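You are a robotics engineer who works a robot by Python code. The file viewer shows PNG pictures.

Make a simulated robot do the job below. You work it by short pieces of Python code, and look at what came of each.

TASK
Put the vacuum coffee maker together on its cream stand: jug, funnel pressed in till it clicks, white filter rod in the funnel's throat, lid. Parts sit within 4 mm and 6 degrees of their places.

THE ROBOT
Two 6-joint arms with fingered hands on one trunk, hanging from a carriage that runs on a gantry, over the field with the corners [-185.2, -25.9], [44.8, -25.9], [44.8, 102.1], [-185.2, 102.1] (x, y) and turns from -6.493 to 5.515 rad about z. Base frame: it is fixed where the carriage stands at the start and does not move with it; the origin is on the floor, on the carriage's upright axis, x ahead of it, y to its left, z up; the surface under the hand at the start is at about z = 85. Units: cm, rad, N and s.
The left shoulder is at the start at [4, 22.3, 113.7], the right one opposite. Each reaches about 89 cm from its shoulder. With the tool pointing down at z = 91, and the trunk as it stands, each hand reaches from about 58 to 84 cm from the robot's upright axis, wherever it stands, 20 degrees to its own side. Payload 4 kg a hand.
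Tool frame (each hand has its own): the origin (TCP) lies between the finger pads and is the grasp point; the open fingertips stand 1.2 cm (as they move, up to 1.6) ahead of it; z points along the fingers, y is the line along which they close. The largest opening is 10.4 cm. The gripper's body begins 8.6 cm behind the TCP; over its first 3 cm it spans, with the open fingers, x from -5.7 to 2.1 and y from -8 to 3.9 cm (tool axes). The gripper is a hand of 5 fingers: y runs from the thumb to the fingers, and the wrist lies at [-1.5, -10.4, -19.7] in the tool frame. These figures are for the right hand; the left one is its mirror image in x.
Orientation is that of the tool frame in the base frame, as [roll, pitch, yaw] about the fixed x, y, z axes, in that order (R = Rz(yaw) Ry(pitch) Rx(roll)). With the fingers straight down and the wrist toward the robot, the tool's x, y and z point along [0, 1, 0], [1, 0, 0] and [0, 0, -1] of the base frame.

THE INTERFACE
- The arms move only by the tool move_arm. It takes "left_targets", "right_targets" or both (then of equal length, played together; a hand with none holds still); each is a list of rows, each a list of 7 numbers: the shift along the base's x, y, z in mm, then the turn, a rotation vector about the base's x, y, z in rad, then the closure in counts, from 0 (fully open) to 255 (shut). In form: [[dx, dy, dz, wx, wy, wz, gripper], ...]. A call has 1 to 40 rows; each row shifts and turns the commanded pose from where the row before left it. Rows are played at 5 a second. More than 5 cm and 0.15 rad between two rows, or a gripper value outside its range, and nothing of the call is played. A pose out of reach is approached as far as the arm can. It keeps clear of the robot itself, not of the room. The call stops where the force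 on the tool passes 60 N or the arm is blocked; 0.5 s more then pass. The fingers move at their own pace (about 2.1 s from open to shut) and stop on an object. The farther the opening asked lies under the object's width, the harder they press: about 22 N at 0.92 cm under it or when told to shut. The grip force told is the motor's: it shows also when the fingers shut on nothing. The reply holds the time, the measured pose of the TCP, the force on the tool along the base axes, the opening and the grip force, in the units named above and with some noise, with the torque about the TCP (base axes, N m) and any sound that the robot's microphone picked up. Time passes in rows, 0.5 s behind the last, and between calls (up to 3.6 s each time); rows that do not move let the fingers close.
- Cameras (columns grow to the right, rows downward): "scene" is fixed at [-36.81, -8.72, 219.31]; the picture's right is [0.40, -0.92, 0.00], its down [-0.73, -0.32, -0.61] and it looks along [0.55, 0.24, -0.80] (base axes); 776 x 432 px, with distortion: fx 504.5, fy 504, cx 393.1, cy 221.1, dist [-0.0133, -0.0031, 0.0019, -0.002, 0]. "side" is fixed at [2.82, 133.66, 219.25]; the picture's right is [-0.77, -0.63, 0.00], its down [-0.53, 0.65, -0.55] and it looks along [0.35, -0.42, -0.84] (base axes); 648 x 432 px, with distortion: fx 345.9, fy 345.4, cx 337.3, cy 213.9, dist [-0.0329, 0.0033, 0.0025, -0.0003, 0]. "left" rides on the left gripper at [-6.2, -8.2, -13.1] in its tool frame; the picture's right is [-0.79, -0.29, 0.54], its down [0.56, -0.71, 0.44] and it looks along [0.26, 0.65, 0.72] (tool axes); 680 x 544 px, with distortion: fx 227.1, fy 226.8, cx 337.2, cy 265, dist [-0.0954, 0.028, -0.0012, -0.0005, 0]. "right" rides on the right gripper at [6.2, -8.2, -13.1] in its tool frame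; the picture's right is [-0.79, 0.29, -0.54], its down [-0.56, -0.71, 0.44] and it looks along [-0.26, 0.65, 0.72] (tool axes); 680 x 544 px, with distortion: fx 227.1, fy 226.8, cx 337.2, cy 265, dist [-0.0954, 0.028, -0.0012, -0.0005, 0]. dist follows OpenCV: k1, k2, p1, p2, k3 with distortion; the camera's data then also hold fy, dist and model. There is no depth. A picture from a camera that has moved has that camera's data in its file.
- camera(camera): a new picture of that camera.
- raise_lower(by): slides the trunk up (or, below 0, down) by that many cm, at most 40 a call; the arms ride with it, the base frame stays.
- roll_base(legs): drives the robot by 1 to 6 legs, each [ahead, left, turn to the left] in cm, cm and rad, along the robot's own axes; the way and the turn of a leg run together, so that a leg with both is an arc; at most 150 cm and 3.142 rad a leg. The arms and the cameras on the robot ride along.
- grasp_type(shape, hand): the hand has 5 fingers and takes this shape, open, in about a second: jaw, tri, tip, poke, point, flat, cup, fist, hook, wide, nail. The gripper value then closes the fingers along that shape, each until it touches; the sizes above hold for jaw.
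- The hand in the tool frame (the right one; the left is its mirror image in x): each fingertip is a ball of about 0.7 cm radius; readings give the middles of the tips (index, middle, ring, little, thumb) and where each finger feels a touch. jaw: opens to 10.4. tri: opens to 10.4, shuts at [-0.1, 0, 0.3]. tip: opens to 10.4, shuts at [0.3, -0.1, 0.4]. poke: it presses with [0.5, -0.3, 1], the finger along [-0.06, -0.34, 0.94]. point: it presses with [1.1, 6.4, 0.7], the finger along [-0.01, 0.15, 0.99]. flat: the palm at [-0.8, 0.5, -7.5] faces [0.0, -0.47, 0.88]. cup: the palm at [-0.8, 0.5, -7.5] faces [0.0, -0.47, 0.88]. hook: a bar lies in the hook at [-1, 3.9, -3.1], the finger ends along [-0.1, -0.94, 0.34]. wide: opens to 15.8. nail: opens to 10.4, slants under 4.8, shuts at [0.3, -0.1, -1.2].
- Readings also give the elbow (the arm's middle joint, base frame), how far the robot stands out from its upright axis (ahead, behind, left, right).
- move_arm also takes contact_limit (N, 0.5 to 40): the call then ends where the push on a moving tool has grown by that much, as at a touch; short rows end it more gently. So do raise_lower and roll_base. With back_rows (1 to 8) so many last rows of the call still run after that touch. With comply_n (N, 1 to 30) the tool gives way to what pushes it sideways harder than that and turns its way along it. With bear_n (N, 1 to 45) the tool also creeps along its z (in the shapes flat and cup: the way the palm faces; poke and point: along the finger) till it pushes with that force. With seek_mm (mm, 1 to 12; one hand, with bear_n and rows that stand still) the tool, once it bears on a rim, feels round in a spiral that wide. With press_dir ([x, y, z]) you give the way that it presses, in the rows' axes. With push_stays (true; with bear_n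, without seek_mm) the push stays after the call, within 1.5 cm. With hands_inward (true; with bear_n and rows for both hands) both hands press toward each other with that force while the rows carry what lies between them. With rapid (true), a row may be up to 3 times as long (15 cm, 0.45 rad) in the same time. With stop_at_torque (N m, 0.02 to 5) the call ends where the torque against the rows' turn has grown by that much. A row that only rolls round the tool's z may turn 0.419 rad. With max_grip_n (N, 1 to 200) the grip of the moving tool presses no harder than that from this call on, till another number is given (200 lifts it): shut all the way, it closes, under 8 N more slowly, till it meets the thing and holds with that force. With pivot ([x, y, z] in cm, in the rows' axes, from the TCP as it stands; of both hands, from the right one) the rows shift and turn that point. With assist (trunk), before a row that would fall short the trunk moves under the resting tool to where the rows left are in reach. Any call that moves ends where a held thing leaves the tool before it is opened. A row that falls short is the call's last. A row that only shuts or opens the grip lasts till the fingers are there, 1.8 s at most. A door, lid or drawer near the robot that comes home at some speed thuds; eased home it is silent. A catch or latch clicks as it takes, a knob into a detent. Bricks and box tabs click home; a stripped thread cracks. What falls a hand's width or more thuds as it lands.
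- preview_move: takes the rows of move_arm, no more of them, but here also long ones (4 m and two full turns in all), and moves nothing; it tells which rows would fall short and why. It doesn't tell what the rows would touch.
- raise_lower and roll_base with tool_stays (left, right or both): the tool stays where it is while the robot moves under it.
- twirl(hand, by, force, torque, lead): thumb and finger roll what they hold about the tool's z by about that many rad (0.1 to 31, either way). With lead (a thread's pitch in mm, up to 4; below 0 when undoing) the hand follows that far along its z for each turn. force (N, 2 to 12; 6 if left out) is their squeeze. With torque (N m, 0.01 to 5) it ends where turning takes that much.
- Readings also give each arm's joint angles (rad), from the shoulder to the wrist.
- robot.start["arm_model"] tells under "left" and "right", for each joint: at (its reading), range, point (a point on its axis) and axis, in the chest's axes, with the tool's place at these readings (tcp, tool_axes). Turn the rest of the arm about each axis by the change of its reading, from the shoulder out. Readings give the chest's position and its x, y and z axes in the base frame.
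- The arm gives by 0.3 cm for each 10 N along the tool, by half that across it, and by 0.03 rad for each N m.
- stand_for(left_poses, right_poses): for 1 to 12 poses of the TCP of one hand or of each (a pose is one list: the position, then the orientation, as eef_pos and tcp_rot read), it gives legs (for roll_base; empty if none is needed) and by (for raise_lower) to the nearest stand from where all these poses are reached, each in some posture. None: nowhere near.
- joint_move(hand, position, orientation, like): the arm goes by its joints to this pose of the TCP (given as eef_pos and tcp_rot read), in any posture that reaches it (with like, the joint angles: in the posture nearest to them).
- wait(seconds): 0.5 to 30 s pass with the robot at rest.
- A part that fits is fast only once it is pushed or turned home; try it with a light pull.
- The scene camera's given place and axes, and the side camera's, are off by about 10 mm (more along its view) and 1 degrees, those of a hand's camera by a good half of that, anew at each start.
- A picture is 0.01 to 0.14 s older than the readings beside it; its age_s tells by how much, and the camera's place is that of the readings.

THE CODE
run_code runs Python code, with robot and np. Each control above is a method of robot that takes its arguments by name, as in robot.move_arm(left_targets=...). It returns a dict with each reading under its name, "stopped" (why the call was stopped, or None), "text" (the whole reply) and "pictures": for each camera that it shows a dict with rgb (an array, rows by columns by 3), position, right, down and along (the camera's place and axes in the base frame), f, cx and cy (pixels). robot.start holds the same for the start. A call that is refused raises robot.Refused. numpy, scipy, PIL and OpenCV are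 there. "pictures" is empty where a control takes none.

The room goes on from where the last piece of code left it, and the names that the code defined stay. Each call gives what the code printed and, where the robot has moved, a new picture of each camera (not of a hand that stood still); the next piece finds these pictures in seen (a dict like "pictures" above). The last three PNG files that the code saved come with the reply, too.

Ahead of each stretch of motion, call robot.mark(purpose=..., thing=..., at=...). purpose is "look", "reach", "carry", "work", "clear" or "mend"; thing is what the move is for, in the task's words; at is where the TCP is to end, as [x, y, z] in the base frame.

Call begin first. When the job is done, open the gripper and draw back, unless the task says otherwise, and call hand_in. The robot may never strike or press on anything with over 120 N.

Request:
begin()

```text
The code runs in /workdir/runs/start0.
t: 0.0
left_eef_pos: [59.22, 42.43, 120.39]
left_tcp_rot: [3.141, 0.001, 1.569]
left_wrist_force: [0.2, 0.2, -0.3]
left_ft_torque: [-0.02, -0.01, -0.03]
left_opening: 10.38
left_grip_force: 0.1
left_shape: jaw
left_fingertips: [[-1.12, 5.79, 0.25], [0.96, 5.9, 0.43], [3.08, 5.84, -0.02], [5.55, 5.5, -1.78], [0.01, -5.93, 0.18]]
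left_joint angles: [-0.387, 2.536, 0.0, 1.194, -0.391, 0.873, 2.864]
left_elbow: [17.31, 42.01, 138.58]
right_eef_pos: [26.4, -36.33, 119.83]
right_tcp_rot: [-3.141, 0.0, 1.569]
right_wrist_force: [-0.9, -0.9, 0.1]
right_ft_torque: [0.01, 0.03, -0.01]
right_opening: 10.36
right_grip_force: 0.0
right_shape: jaw
right_fingertips: [[1.07, 5.81, 0.32], [-1.11, 5.89, 0.38], [-3.12, 5.84, -0.01], [-5.48, 5.49, -1.87], [0.06, -5.88, 0.21]]
right_joint angles: [0.974, 1.744, 0.0, 2.103, -1.255, 1.766, -2.606]
right_elbow: [0.69, -56.18, 119.4]
trunk travel left (down, up): [-39.0, 41.0]
robot x, y, heading: [-0.21, 0.33, 0.004]
stands out: [66.8, 9.4, 54.7, 63.5]
chest position: [-0.06, 0.09, 113.75]
chest axes: [[1.0, 0.0, 0.0], [0.0, 1.0, 0.0], [0.0, 0.0, 1.0]]
at 0 s; pictures: scene, right, left, side
```

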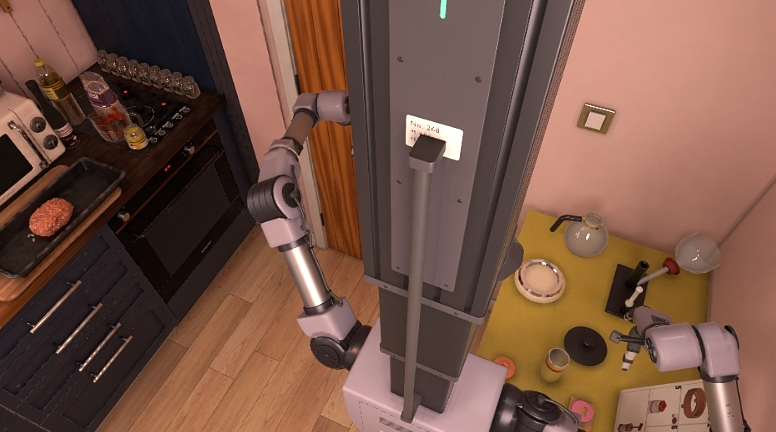

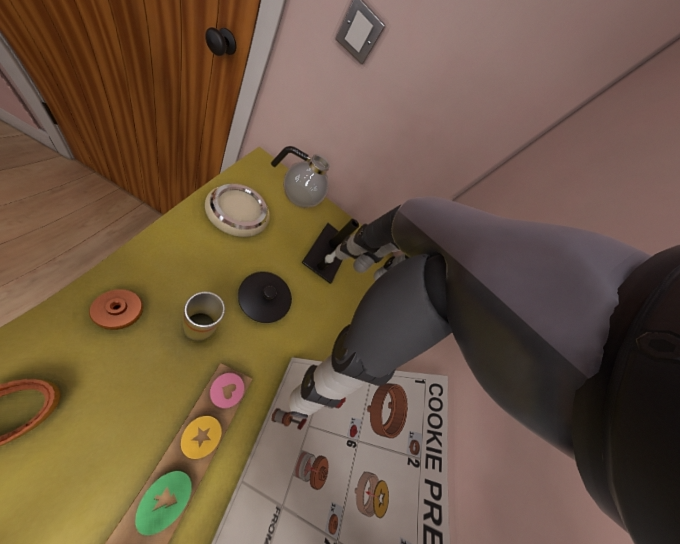

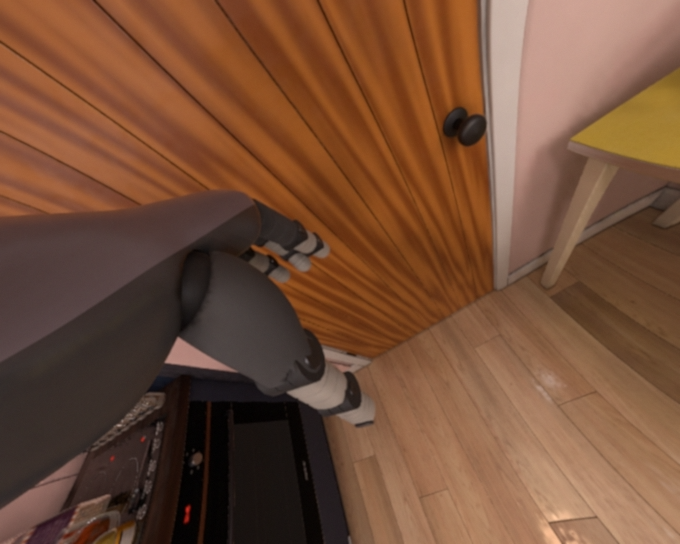

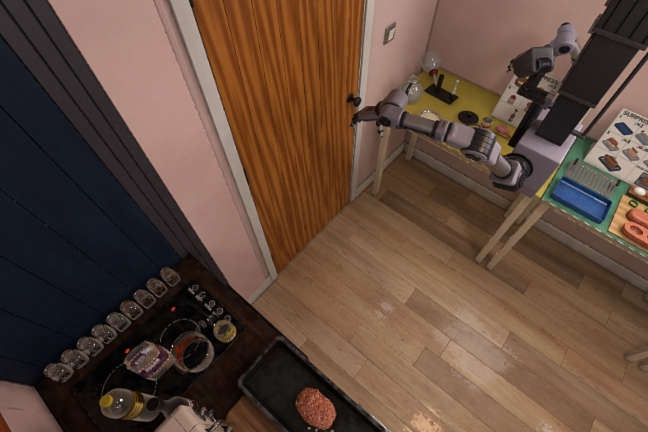

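```python
import numpy as np, cv2, os
from PIL import Image
print(os.getcwd())
S=robot.start
print(S.keys())
for k,p in S['pictures'].items():
    print(k,{a:(b if a!='rgb' else b.shape) for a,b in p.items()})
def crop(p,box,scale,name):
    im=Image.fromarray(p['rgb'] if isinstance(p,dict) else p).crop(box)
    im=im.resize((int(im.width*scale),int(im.height*scale)),Image.BICUBIC)
    im.save(name)
P0=S['pictures']
crop(P0['scene'],(480,190,776,432),4,'a.png')
crop(P0['right'],(170,120,400,350),4.5,'b.png')
crop(P0['side'],(380,30,540,160),7,'c.png')
print(S['arm_model'])
```

```text
/workdir/runs/start0
dict_keys(['stopped', 'text', 't', 'left_eef_pos', 'left_tcp_rot', 'left_wrist_force', 'left_ft_torque', 'left_opening', 'left_grip_force', 'left_shape', 'left_fingertips', 'left_joint angles', 'left_elbow', 'right_eef_pos', 'right_tcp_rot', 'right_wrist_force', 'right_ft_torque', 'right_opening', 'right_grip_force', 'right_shape', 'right_fingertips', 'right_joint angles', 'right_elbow', 'trunk travel left (down, up)', 'robot x, y, heading', 'stands out', 'chest position', 'chest axes', 'pictures', 'arm_model'])
scene {'position': array([-36.81,  -8.72, 219.31]), 'right': array([ 0.4015, -0.9159,  0.    ]), 'down': array([-0.729 , -0.3196, -0.6053]), 'along': array([ 0.5543,  0.243 , -0.796 ]), 'f': 504.5, 'cx': 393.1, 'cy': 221.1, 'fy': 504.0, 'dist': array([-0.0133, -0.0031,  0.0019, -0.002 ,  0.    ]), 'model': 'radial', 'age_s': 0.117, 'rgb': (432, 776, 3)}
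right {'position': array([ 18.19, -30.23, 132.84]), 'right': array([ 0.2887, -0.789 ,  0.5425]), 'down': array([-0.7058, -0.5582, -0.4362]), 'along': array([ 0.6469, -0.257 , -0.718 ]), 'f': 227.1, 'cx': 337.2, 'cy': 265.0, 'fy': 226.8, 'dist': array([-0.0954,  0.028 , -0.0012, -0.0005,  0.    ]), 'model': 'radial', 'age_s': 0.045, 'rgb': (544, 680, 3)}
left {'position': array([ 51.08,  36.32, 133.66]), 'right': array([-0.2877, -0.7887, -0.5433]), 'down': array([-0.7062,  0.5579, -0.436 ]), 'along': array([ 0.647 ,  0.2582, -0.7174]), 'f': 227.1, 'cx': 337.2, 'cy': 265.0, 'fy': 226.8, 'dist': array([-0.0954,  0.028 , -0.0012, -0.0005,  0.    ]), 'model': 'radial', 'age_s': 0.032, 'rgb': (544, 680, 3)}
side {'position': array([  2.82, 133.66, 219.25]), 'right': array([-0.7733, -0.6341,  0.    ]), 'down': array([-0.5315,  0.6482, -0.5452]), 'along': array([ 0.3457, -0.4216, -0.8383]), 'f': 345.9, 'cx': 337.3, 'cy': 213.9, 'fy': 345.4, 'dist': array([-0.0329,  0.0033,  0.0025, -0.0003,  0.    ]), 'model': 'radial', 'age_s': 0.084, 'rgb': (432, 648, 3)}
{'left': {'at': [-0.38711, 2.53561, 0.0, 1.19328, -0.39095, 0.87232, 2.86391], 'range': [[-1.15192, 2.96706], [-0.40143, 2.56563], [0.0, 0.0], [0.03491, 2.51327], [-2.86234, 2.86234], [-2.00713, 2.00713], [-3.00197, 3.00197]], 'point': [[4.0, 15.24, 0.0], [4.0, 22.3, 0.0], [7.2, 28.18, 7.86], [17.48, 41.9, 25.05], [26.96, 45.58, 26.92], [48.81, 43.97, 26.47], [52.12, 43.97, 22.08]], 'axis': [[0.0, -1.0, 0.0], [0.926, 0.0, -0.3775], [0.0, 0.0, 0.0], [-0.215, 0.8219, -0.5274], [-0.9752, -0.2099, 0.0704], [-0.2189, 0.9617, -0.165], [-0.6018, 0.0, 0.7986]], 'slides': [False, False, False, False, False, False, False], 'tcp': [59.25, 42.47, 6.75], 'tool_axes': [[0.0, 1.0, -0.0001], [1.0, 0.0, 0.0], [0.0, -0.0001, -1.0]]}, 'right':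 {'at': [0.97337, 1.74428, 0.0, 2.10382, -1.25559, 1.7661, -2.60613], 'range': [[-1.15192, 2.96706], [-0.40143, 2.56563], [0.0, 0.0], [0.03491, 2.51327], [-2.86234, 2.86234], [-2.00713, 2.00713], [-3.00197, 3.00197]], 'point': [[4.0, -15.23, 0.0], [4.0, -22.3, 0.0], [2.53, -32.47, 1.0], [0.79, -56.2, 5.85], [6.79, -53.82, 13.92], [15.94, -37.92, 25.92], [19.25, -37.92, 21.53]], 'axis': [[0.0, -1.0, 0.0], [-0.5626, 0.0, -0.8268], [0.0, 0.0, 0.0], [-0.8144, 0.1726, 0.5541], [0.557, 0.5005, 0.6627], [-0.4073, 0.8601, -0.3072], [0.6019, -0.0001, -0.7985]], 'slides': [False, False, False, False, False, False, False], 'tcp': [26.39, -36.43, 6.2], 'tool_axes': [[0.0001, 1.0, -0.0001], [1.0, -0.0001, 0.0002], [0.0002, -0.0001, -1.0]]}}
at 0 s; pictures: a.png, b.png, c.png
```

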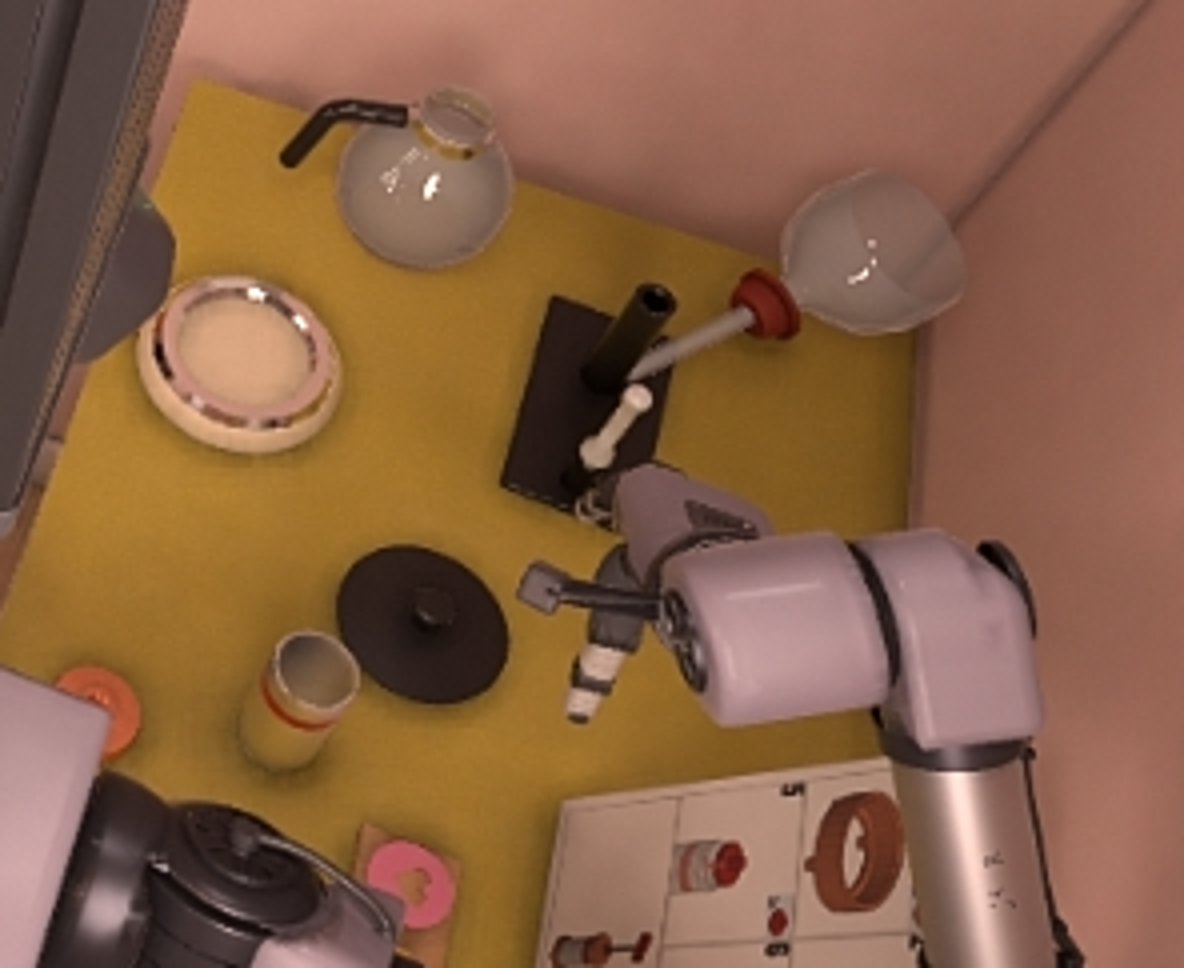

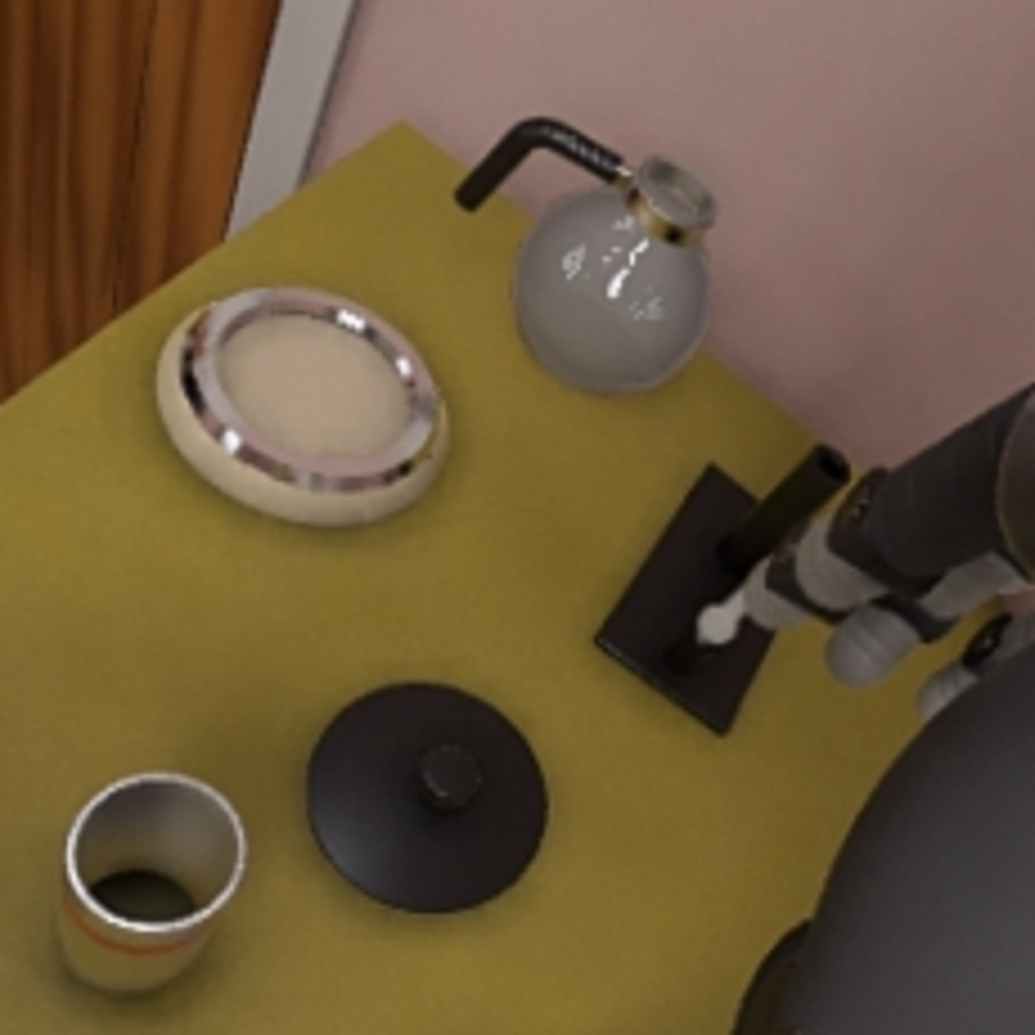

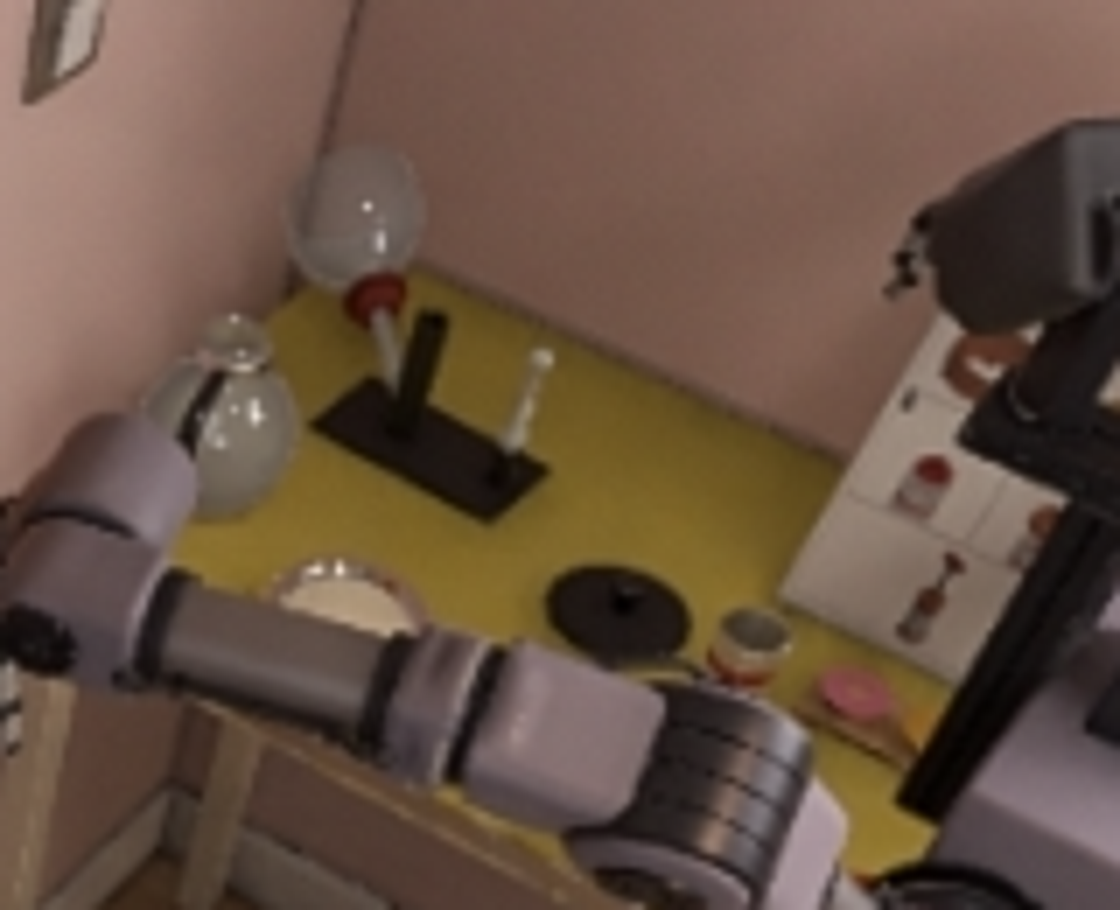

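```python
from scipy.spatial.transform import Rotation as Rot
from scipy.optimize import least_squares
def Kof(p): return np.array([[p['f'],0,p['cx']],[0,p['fy'],p['cy']],[0,0,1.]])
def Rc(p): return np.array([p['right'],p['down'],p['along']],float)
def ray(p,uv):
    n=cv2.undistortPointsIter(np.array([[uv]],float),Kof(p),np.array(p['dist'],float),None,None,(cv2.TERM_CRITERIA_COUNT|cv2.TERM_CRITERIA_EPS,100,1e-9))[0,0]
    d=Rc(p).T@np.array([n[0],n[1],1]); return np.array(p['position'],float),d/np.linalg.norm(d)
def proj(p,X):
    X=np.atleast_2d(np.array(X,float)); c=(X-p['position'])@Rc(p).T
    x=c[:,0]/c[:,2];y=c[:,1]/c[:,2];k1,k2,p1,p2,k3=p['dist'];r2=x*x+y*y
    f=1+k1*r2+k2*r2**2+k3*r2**3
    xd=x*f+2*p1*x*y+p2*(r2+2*x*x);yd=y*f+p1*(r2+2*y*y)+2*p2*x*y
    return np.c_[p['f']*xd+p['cx'],p['fy']*yd+p['cy']]
def onz(p,uv,z):
    o,d=ray(p,uv); return o+d*(z-o[2])/d[2]
def tri(*obs):
    A=np.zeros((3,3));b=np.zeros(3);rs=[]
    for p,uv in obs:
        o,d=ray(p,uv);M=np.eye(3)-np.outer(d,d);A+=M;b+=M@o;rs.append((o,M))
    X=np.linalg.solve(A,b); return X.round(2),[round(float(np.linalg.norm(M@(X-o))),2) for o,M in rs]
def avg(cam,n=8):
    ims=[];ps=[]
    for i in range(n):
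        r=robot.camera(camera=cam);p=r['pictures'][cam];ims.append(p['rgb'].astype(float));ps.append(p)
    q=dict(p);q['rgb']=np.clip(np.mean(ims,0),0,255).astype(np.uint8);q['f32']=np.mean(ims,0)
    for k in ['position','right','down','along']: q[k]=np.mean([x[k] for x in ps],0)
    return q
A0={c:avg(c,8) for c in ['scene','right','side','left']}
def gcrop(p,box,scale,name,gamma=1.0,step=10,pts=None,lines=None):
    rgb=p['f32'] if 'f32' in p else p['rgb'].astype(float)
    x0,y0,x1,y1=box
    im=(255*(np.clip(rgb,0,255)/255)**gamma).astype(np.float32)
    M=np.array([[scale,0,-x0*scale],[0,scale,-y0*scale]],float)
    im=cv2.warpAffine(im,M,(int((x1-x0)*scale),int((y1-y0)*scale)),flags=cv2.INTER_CUBIC)
    im=np.clip(im,0,255).astype(np.uint8).copy()
    if step:
        for x in range(-(-x0//step)*step,x1,step):
            X=int((x-x0)*scale);cv2.line(im,(X,0),(X,8),(0,255,255),1);cv2.putText(im,str(x),(X-12,20),0,0.38,(0,255,255),1)
            for y in range(-(-y0//step)*step,y1,step):
                cv2.circle(im,(X,int((y-y0)*scale)),1,(0,255,255),-1)
        for y in range(-(-y0//step)*step,y1,step):
            Y=int((y-y0)*scale);cv2.line(im,(0,Y),(8,Y),(0,255,255),1);cv2.putText(im,str(y),(10,Y+4),0,0.38,(0,255,255),1)
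    if pts is not None:
        for u in pts:
            cv2.circle(im,(int(round((u[0]-x0)*scale)),int(round((u[1]-y0)*scale))),2,(0,255,0),-1)
    if lines is not None:
        for L in lines:
            cv2.polylines(im,[np.round((np.array(L)-[x0,y0])*scale).astype(np.int32)],False,(0,255,0),1,cv2.LINE_AA)
    Image.fromarray(im).save(name)
gcrop(A0['scene'],(550,200,730,330),7,'a.png',0.75)
gcrop(A0['right'],(195,135,385,330),6,'b.png',0.7)
gcrop(A0['side'],(395,40,495,135),11,'c.png',0.7)
```

```text
at 0 s; pictures: a.png, b.png, c.png
```

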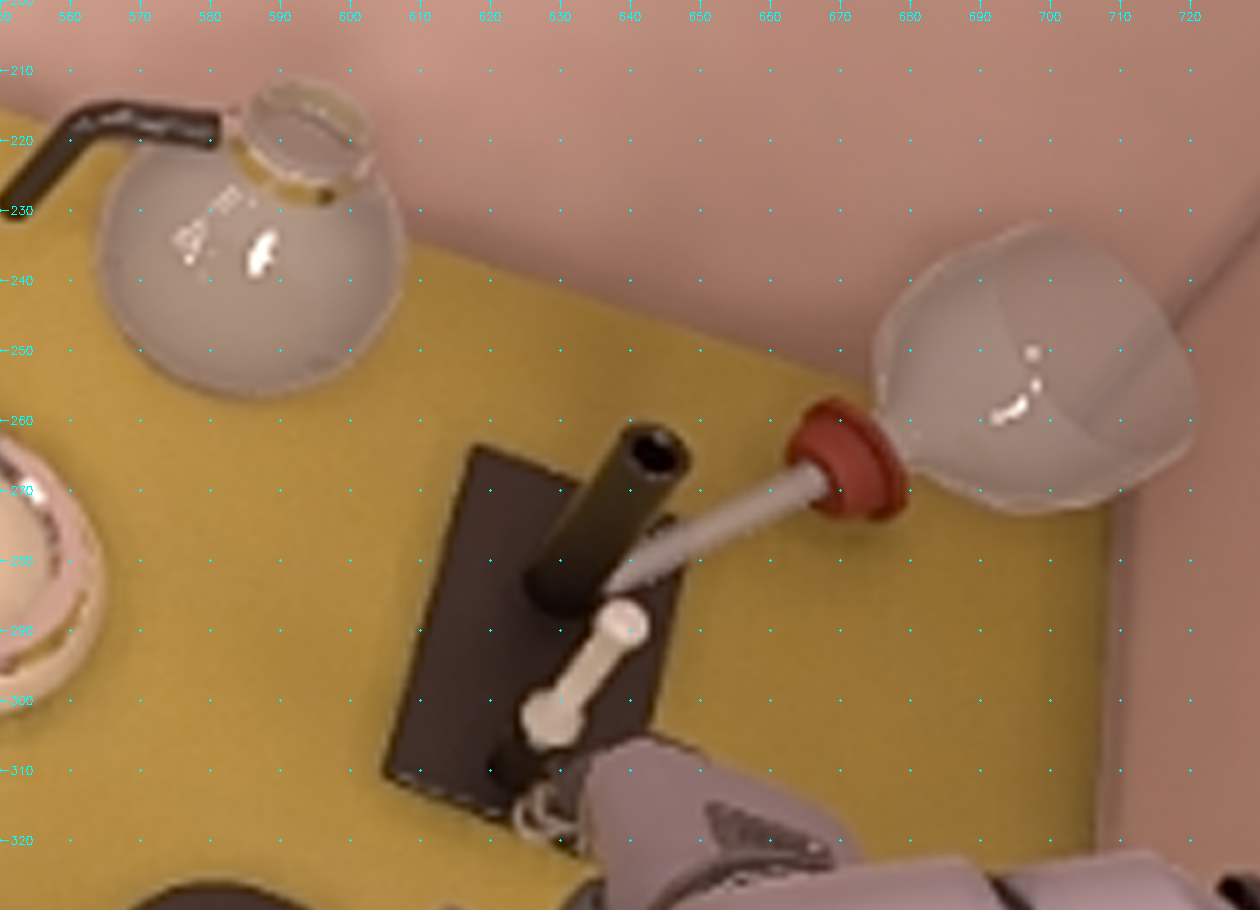

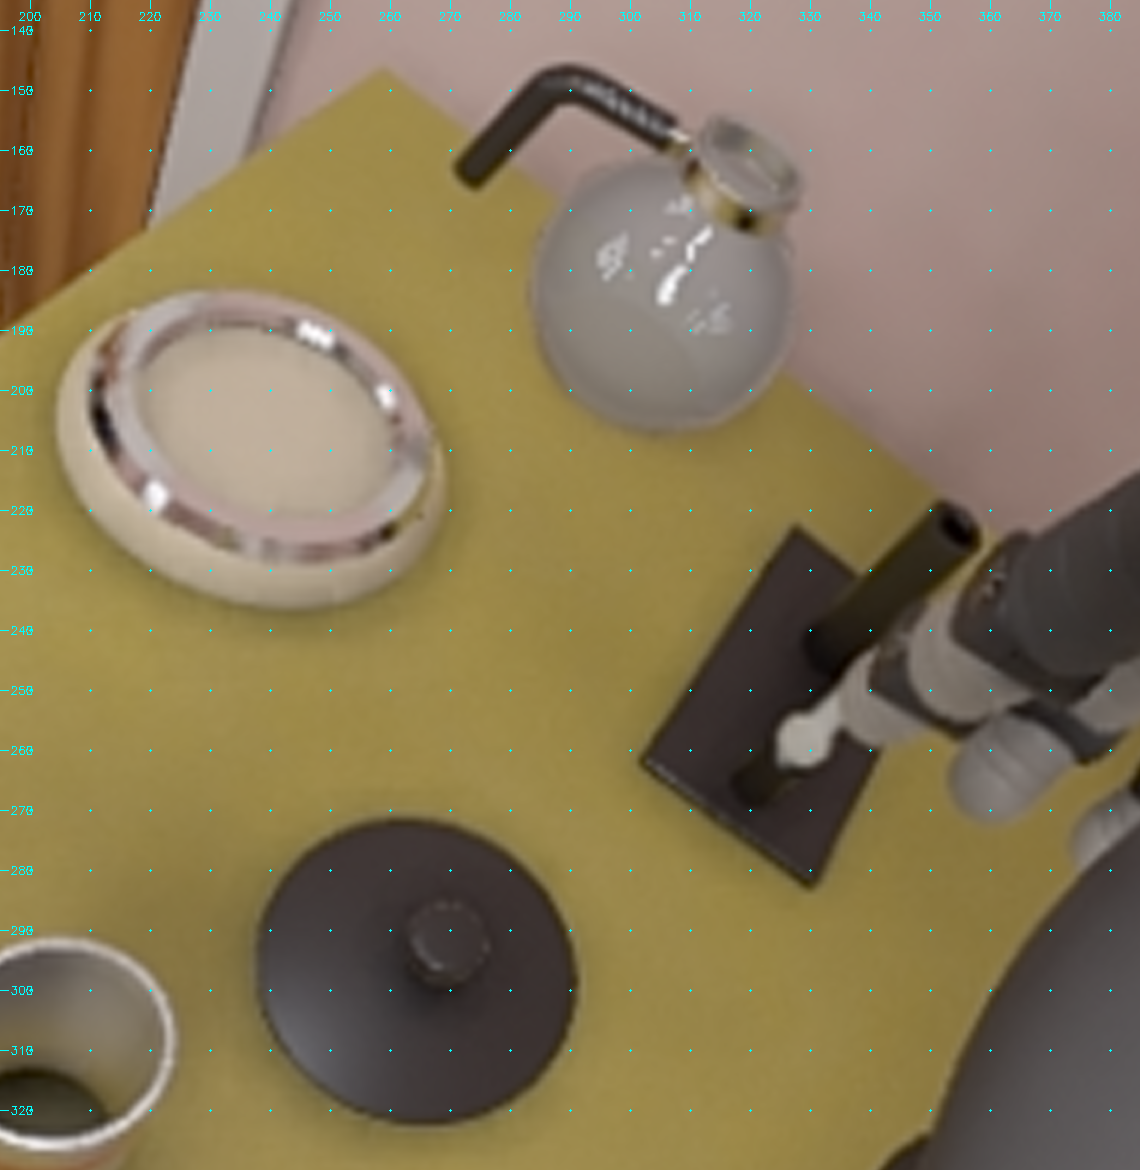

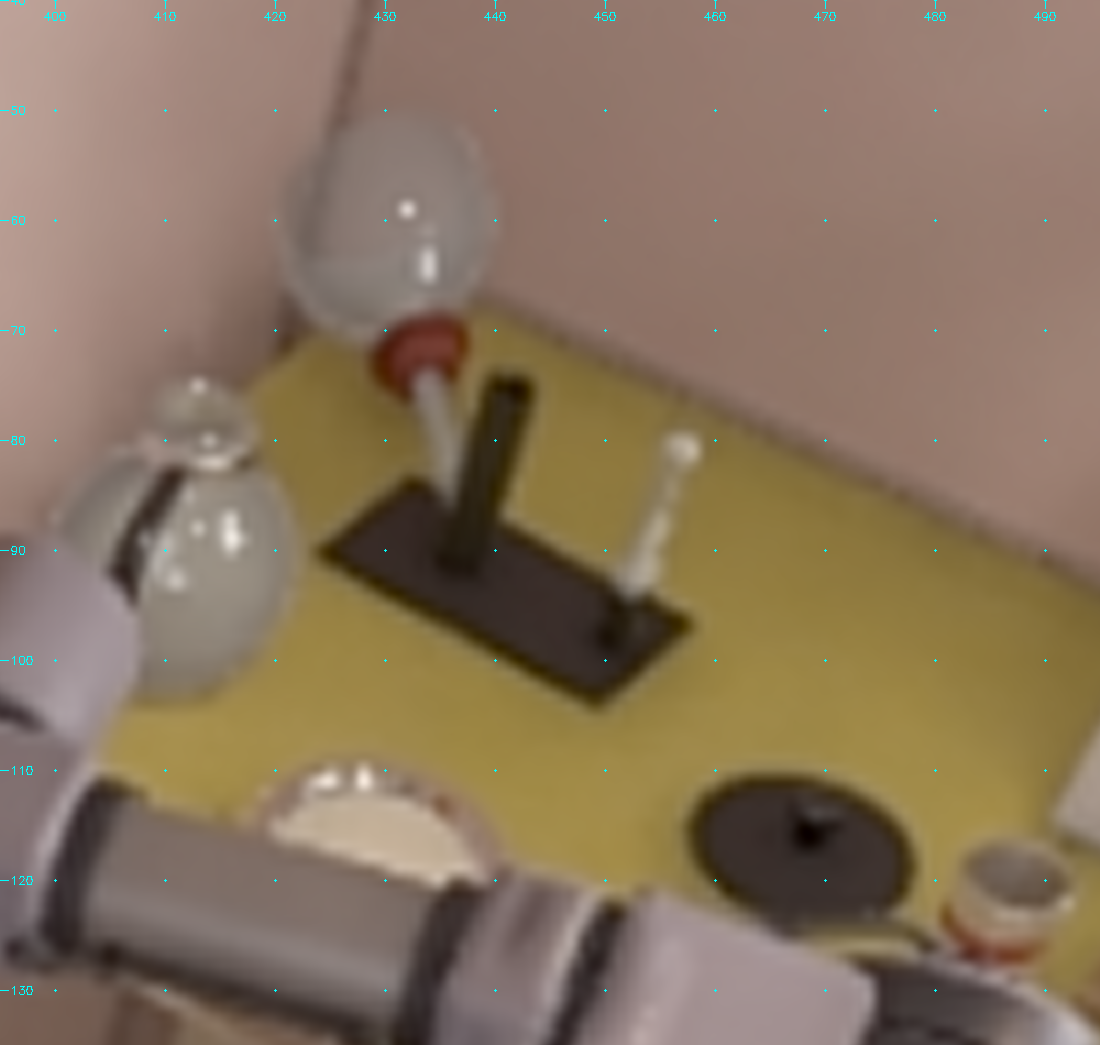

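```python
sc,rt,sd=A0['scene'],A0['right'],A0['side']
F={
'plate_far_left':[(sc,(617.8,263.2)),(rt,(327.7,222.3)),(sd,(423.5,90.2))],
'plate_near_left':[(sc,(604.7,310.5)),(rt,(301.5,261.8)),(sd,(449.5,104.3))],
'plate_near_right':[(rt,(330.3,283)),(sd,(458,96.7))],
'plate_far_right':[(sc,(647.5,274)),(sd,(432.5,83.3))],
'tube_top':[(sc,(643.5,264.7)),(rt,(354.6,222.7)),(sd,(441.4,75.2))],
'rod_top':[(sc,(638.8,289)),(sd,(457,80.7))],
'rod_ball':[(sc,(628.8,302.3)),(rt,(329,258.3)),(sd,(453,92.5))],
'jug_mouth':[(sc,(594.3,217.3)),(rt,(320.2,161.5)),(sd,(413.7,78))],
'jug_ctr':[(sc,(585.8,236.3)),(rt,(305.3,184.3)),(sd,(410.7,91.5))],
'handle_end':[(sc,(551.7,229.7)),(rt,(273.3,164.3))],
'handle_bend':[(sc,(563.5,217)),(rt,(289,148.8))],
'lid_knob':[(sc,(588.3,341.5)),(rt,(269.5,292)),(sd,(469,114))],
'gasket':[(sc,(670.8,265.7)),(sd,(433.2,72))],
'stem_gasket':[(sc,(666.7,268.7)),(sd,(433.8,74.5))],
'stem_tip':[(sc,(636.8,284)),(sd,(437,87.5))],
'bowl':[(sc,(697.5,252.5)),(sd,(430.5,60.5))],
'stand':[(sc,(541,278)),(rt,(239,205.5))],
'corner':[(sc,(528.5,209.5)),(rt,(259,146.3))],
}
for k,v in F.items(): print(k,tri(*v))
for uv in [(528.5,209.5),(608,234),(672,255),(709,272),(706.5,320)]: print(uv,onz(sc,uv,85).round(1))
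gcrop(sc,(470,195,776,432),4,'a.png',0.75,step=20)
gcrop(sd,(340,0,648,300),3.5,'b.png',0.75,step=20)
```

```text
plate_far_left (array([ 74.82, -39.66,  82.62]), [2.39, 1.39, 1.07])
plate_near_left (array([ 56.06, -38.8 ,  81.87]), [2.18, 1.18, 1.15])
plate_near_right (array([ 56.4 , -48.43,  82.5 ]), [0.1, 0.1])
plate_far_right (array([ 74.55, -50.33,  81.08]), [1.41, 1.41])
tube_top (array([ 68.  , -44.18,  94.2 ]), [2.25, 1.42, 0.93])
rod_top (array([ 58.15, -44.81,  93.79]), [1.32, 1.32])
rod_ball (array([ 58.21, -43.93,  86.88]), [1.99, 1.33, 0.71])
jug_mouth (array([ 76.94, -26.89,  97.38]), [2.1, 1.13, 1.13])
jug_ctr (array([ 77.02, -27.07,  87.82]), [2.44, 1.32, 1.28])
handle_end (array([ 67.35, -17.17,  94.58]), [0.75, 0.75])
handle_bend (array([ 68.11, -18.87, 100.71]), [0.55, 0.55])
lid_knob (array([ 42.22, -35.52,  84.18]), [1.89, 1.02, 1.18])
gasket (array([ 78.16, -55.86,  84.6 ]), [1.55, 1.55])
stem_gasket (array([ 77.03, -55.  ,  83.8 ]), [1.49, 1.49])
stem_tip (array([ 69.59, -47.67,  81.39]), [1.81, 1.81])
bowl (array([ 84.75, -62.48,  86.85]), [1.38, 1.38])
stand (array([ 51.3 , -18.31,  91.99]), [1.06, 1.06])
corner (array([77.53, -8.61, 88.73]), [0.88, 0.88])
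(528.5, 209.5) [79.9 -8.  85. ]
(608, 234) [ 80.3 -34.7  85. ]
(672, 255) [ 80.2 -55.1  85. ]
(709, 272) [ 78.3 -66.4  85. ]
(706.5, 320) [ 60.4 -66.6  85. ]
at 0 s; pictures: a.png, b.png
```

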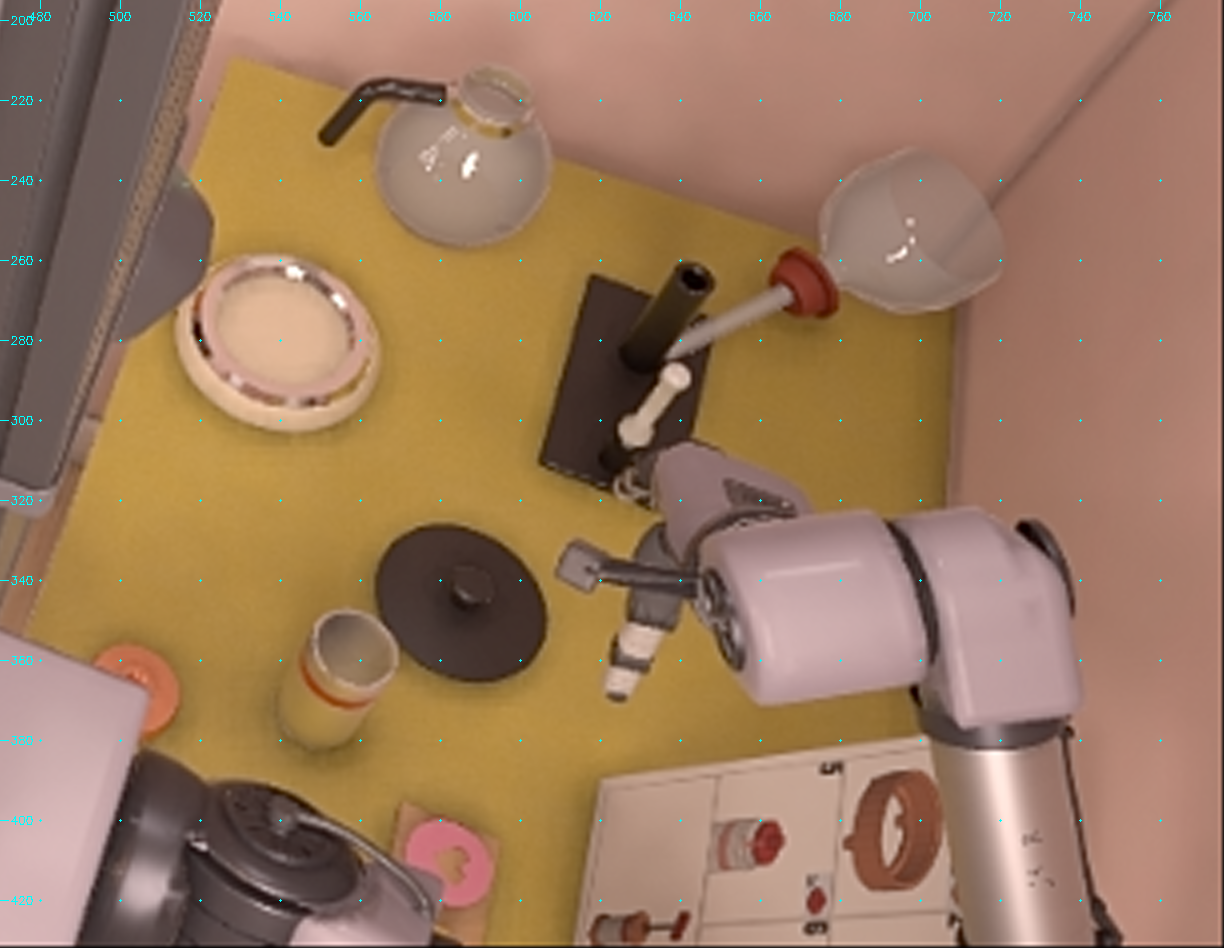

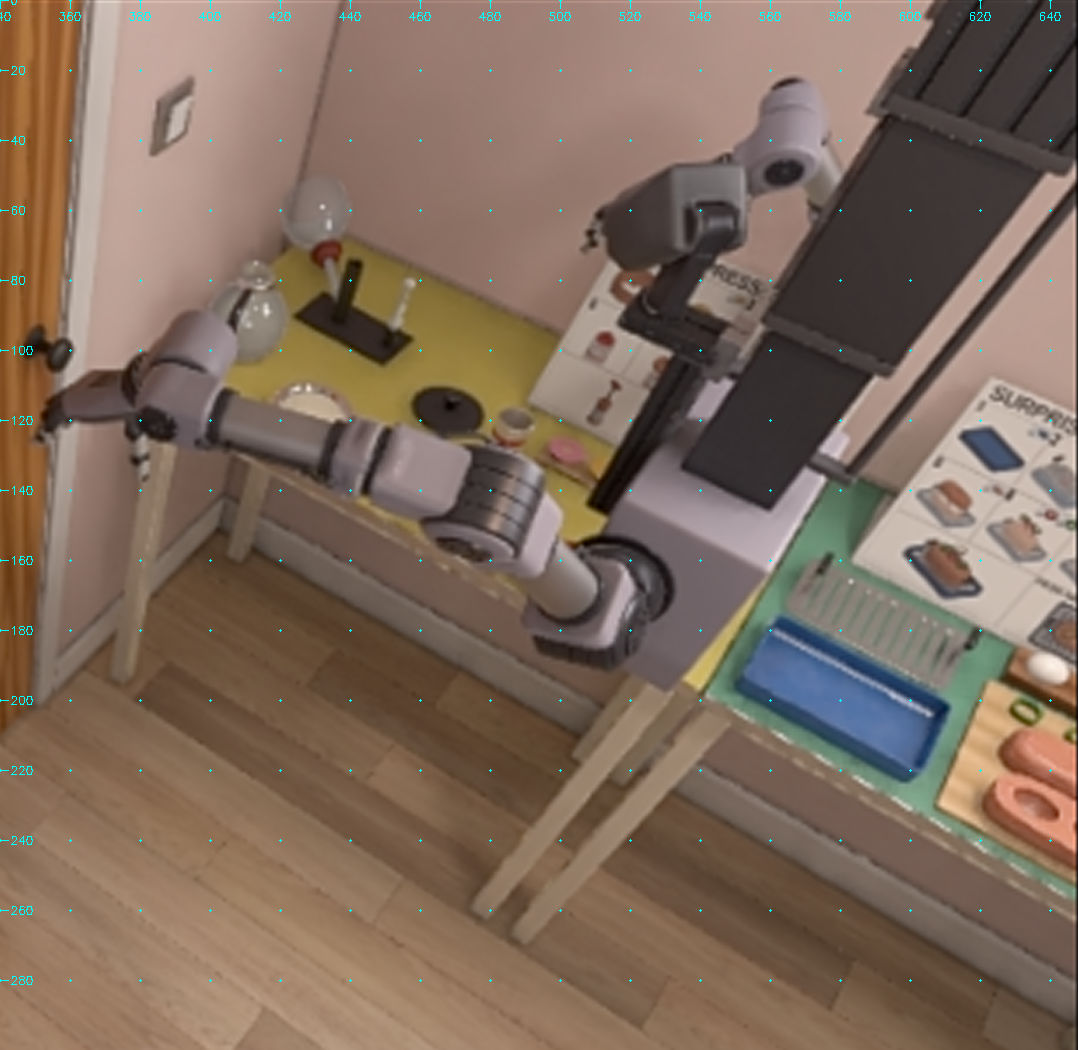

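```python
def Rof(rpy): return Rot.from_euler('xyz',rpy).as_matrix()
def tipsW(r,h):
    return np.array(r[h+'_eef_pos'])+np.array(r[h+'_fingertips'])@Rof(r[h+'_tcp_rot']).T
TR,TL=tipsW(S,'right'),tipsW(S,'left')
print(TR,TL)
for c in A0: print(c,proj(A0[c],TR).round(1).tolist(),proj(A0[c],TL).round(1).tolist())
gcrop(sc,(600,295,680,385),12,'a.png',0.7,step=5,pts=proj(sc,TR))
gcrop(rt,(260,220,420,440),5,'b.png',0.7,step=10,pts=proj(rt,TR))
gcrop(sd,(340,90,410,150),14,'c.png',0.7,step=5,pts=proj(sd,TL))
```

```text
[[ 32.21172203 -35.27043804 119.50655674]
 [ 32.28777033 -37.45057816 119.44650934]
 [ 32.23439094 -39.46048552 119.8365389 ]
 [ 31.88125457 -41.81985498 121.696746  ]
 [ 20.51999384 -36.25943748 119.62348484]] [[ 65.00812548  41.29935481 120.14455163]
 [ 65.12196799  43.37897269 119.96253694]
 [ 65.06551042  45.49952643 120.41038108]
 [ 64.72890805  47.97189363 122.16770839]
 [ 53.29013492  42.45046848 120.20647569]]
scene [[627.7, 305.1], [637.7, 308.5], [647.7, 311.2], [662.3, 312.5], [624.7, 352.7]] [[376.2, 118.1], [370.0, 116.5], [363.3, 113.5], [354.9, 107.3], [354.9, 142.5]]
right [[346.2, 250.6], [364.7, 264.1], [383.8, 274.9], [416.9, 283.8], [306.7, 395.7]] [[-3204.8, -4526.0], [-3989.0, -5490.2], [-5717.3, -7721.9], [-11689.3, -15701.3], [-34939.1, -38728.7]]
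side [[511.3, 68.6], [512.9, 66.7], [514.9, 64.1], [519.1, 58.9], [535.3, 77.2]] [[362.4, 120.7], [359.2, 123.6], [356.2, 125.6], [353.3, 126.0], [384.0, 134.8]]
left [[-2868.1, 1201.7], [-2929.6, 1253.4], [-2682.7, 1213.0], [-1804.5, 982.5], [-651.1, 434.4]] [[330.5, 251.8], [313.5, 264.9], [293.2, 276.0], [260.4, 285.9], [369.0, 398.4]]
at 0 s; pictures: a.png, b.png, c.png
```

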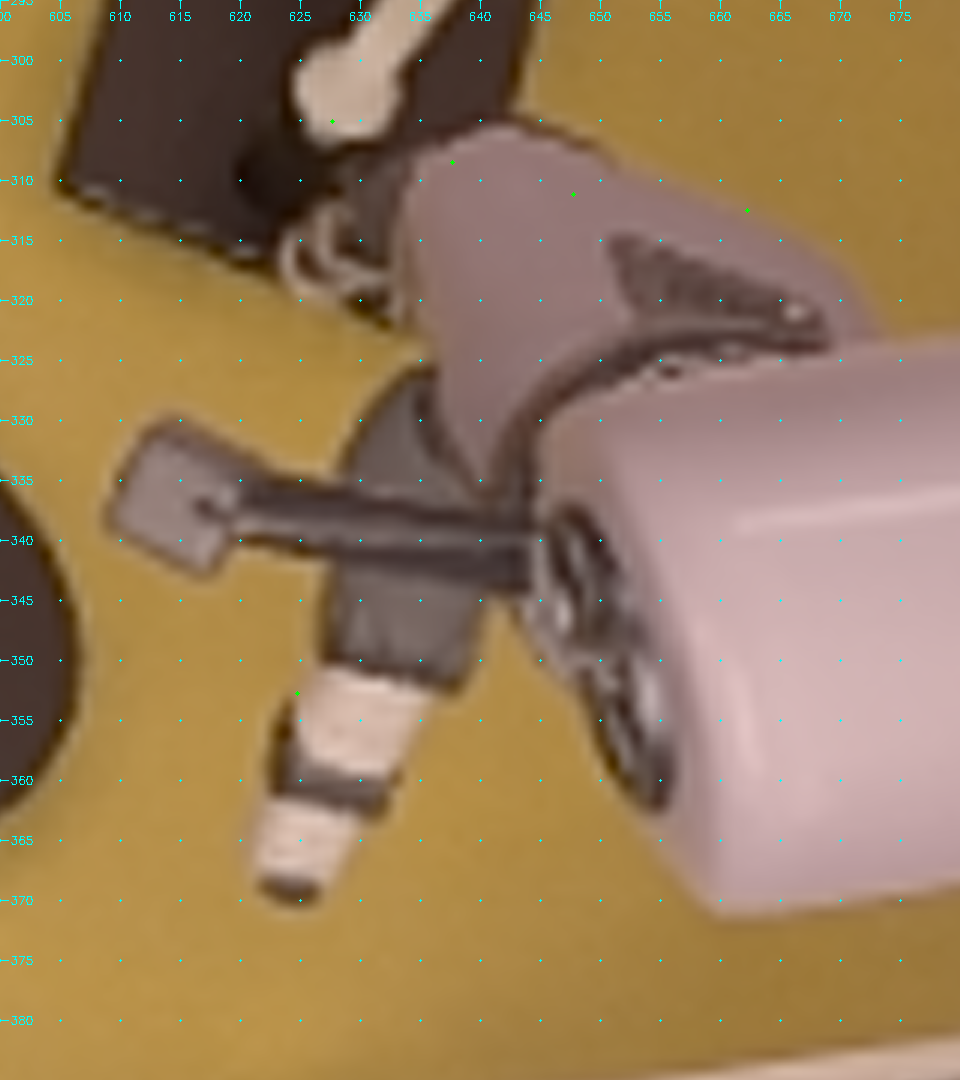

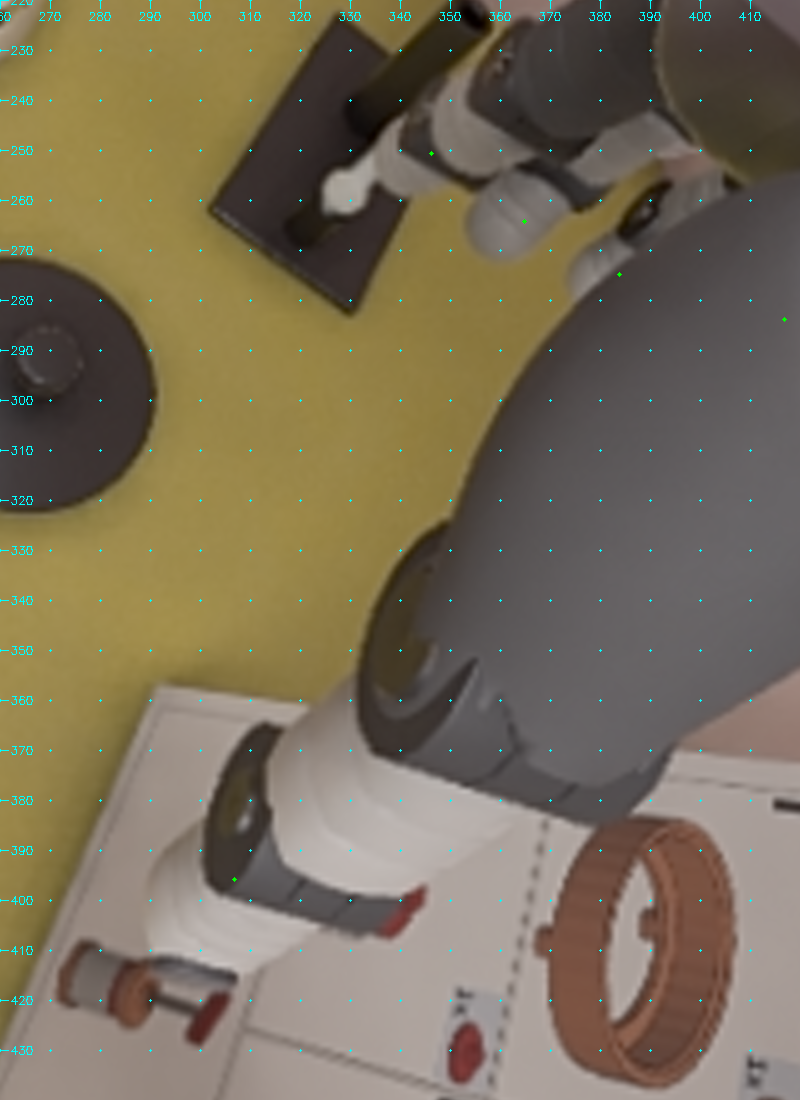

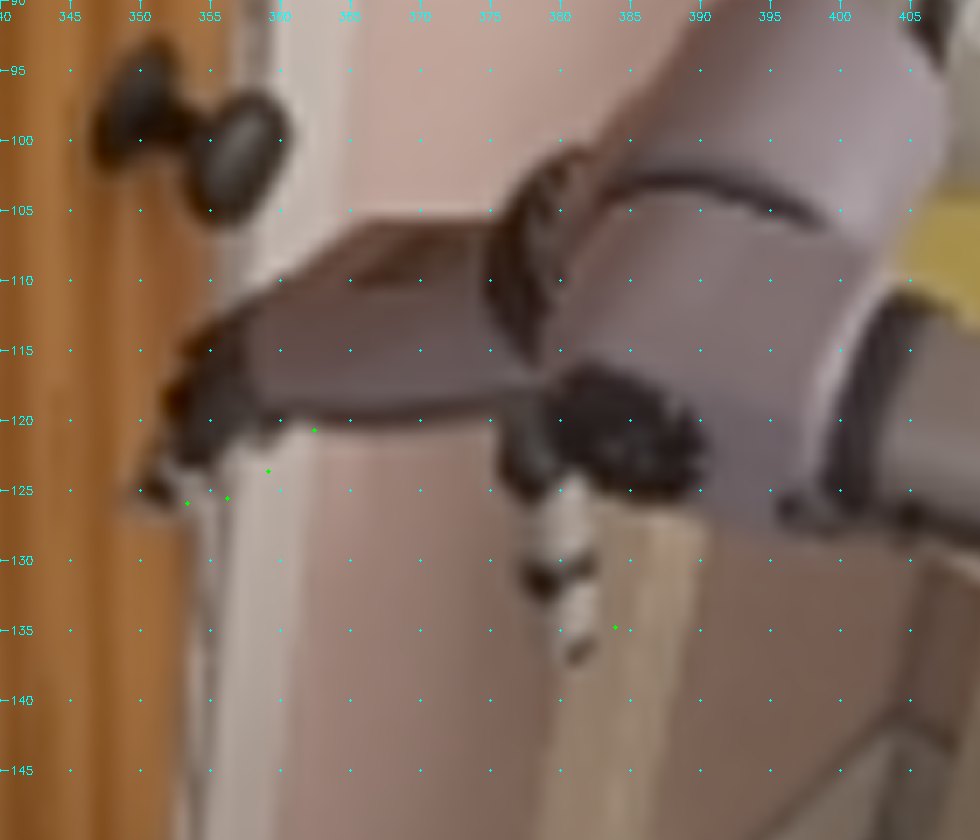

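```python
gcrop(rt,(0,0,400,460),2.5,'a.png',0.75,step=20)
gcrop(A0['left'],(420,30,680,320),3.5,'b.png',0.75,step=20)
gcrop(sc,(480,90,776,432),3.3,'c.png',0.75,step=20)
```

```text
at 0 s; pictures: a.png, b.png, c.png
```

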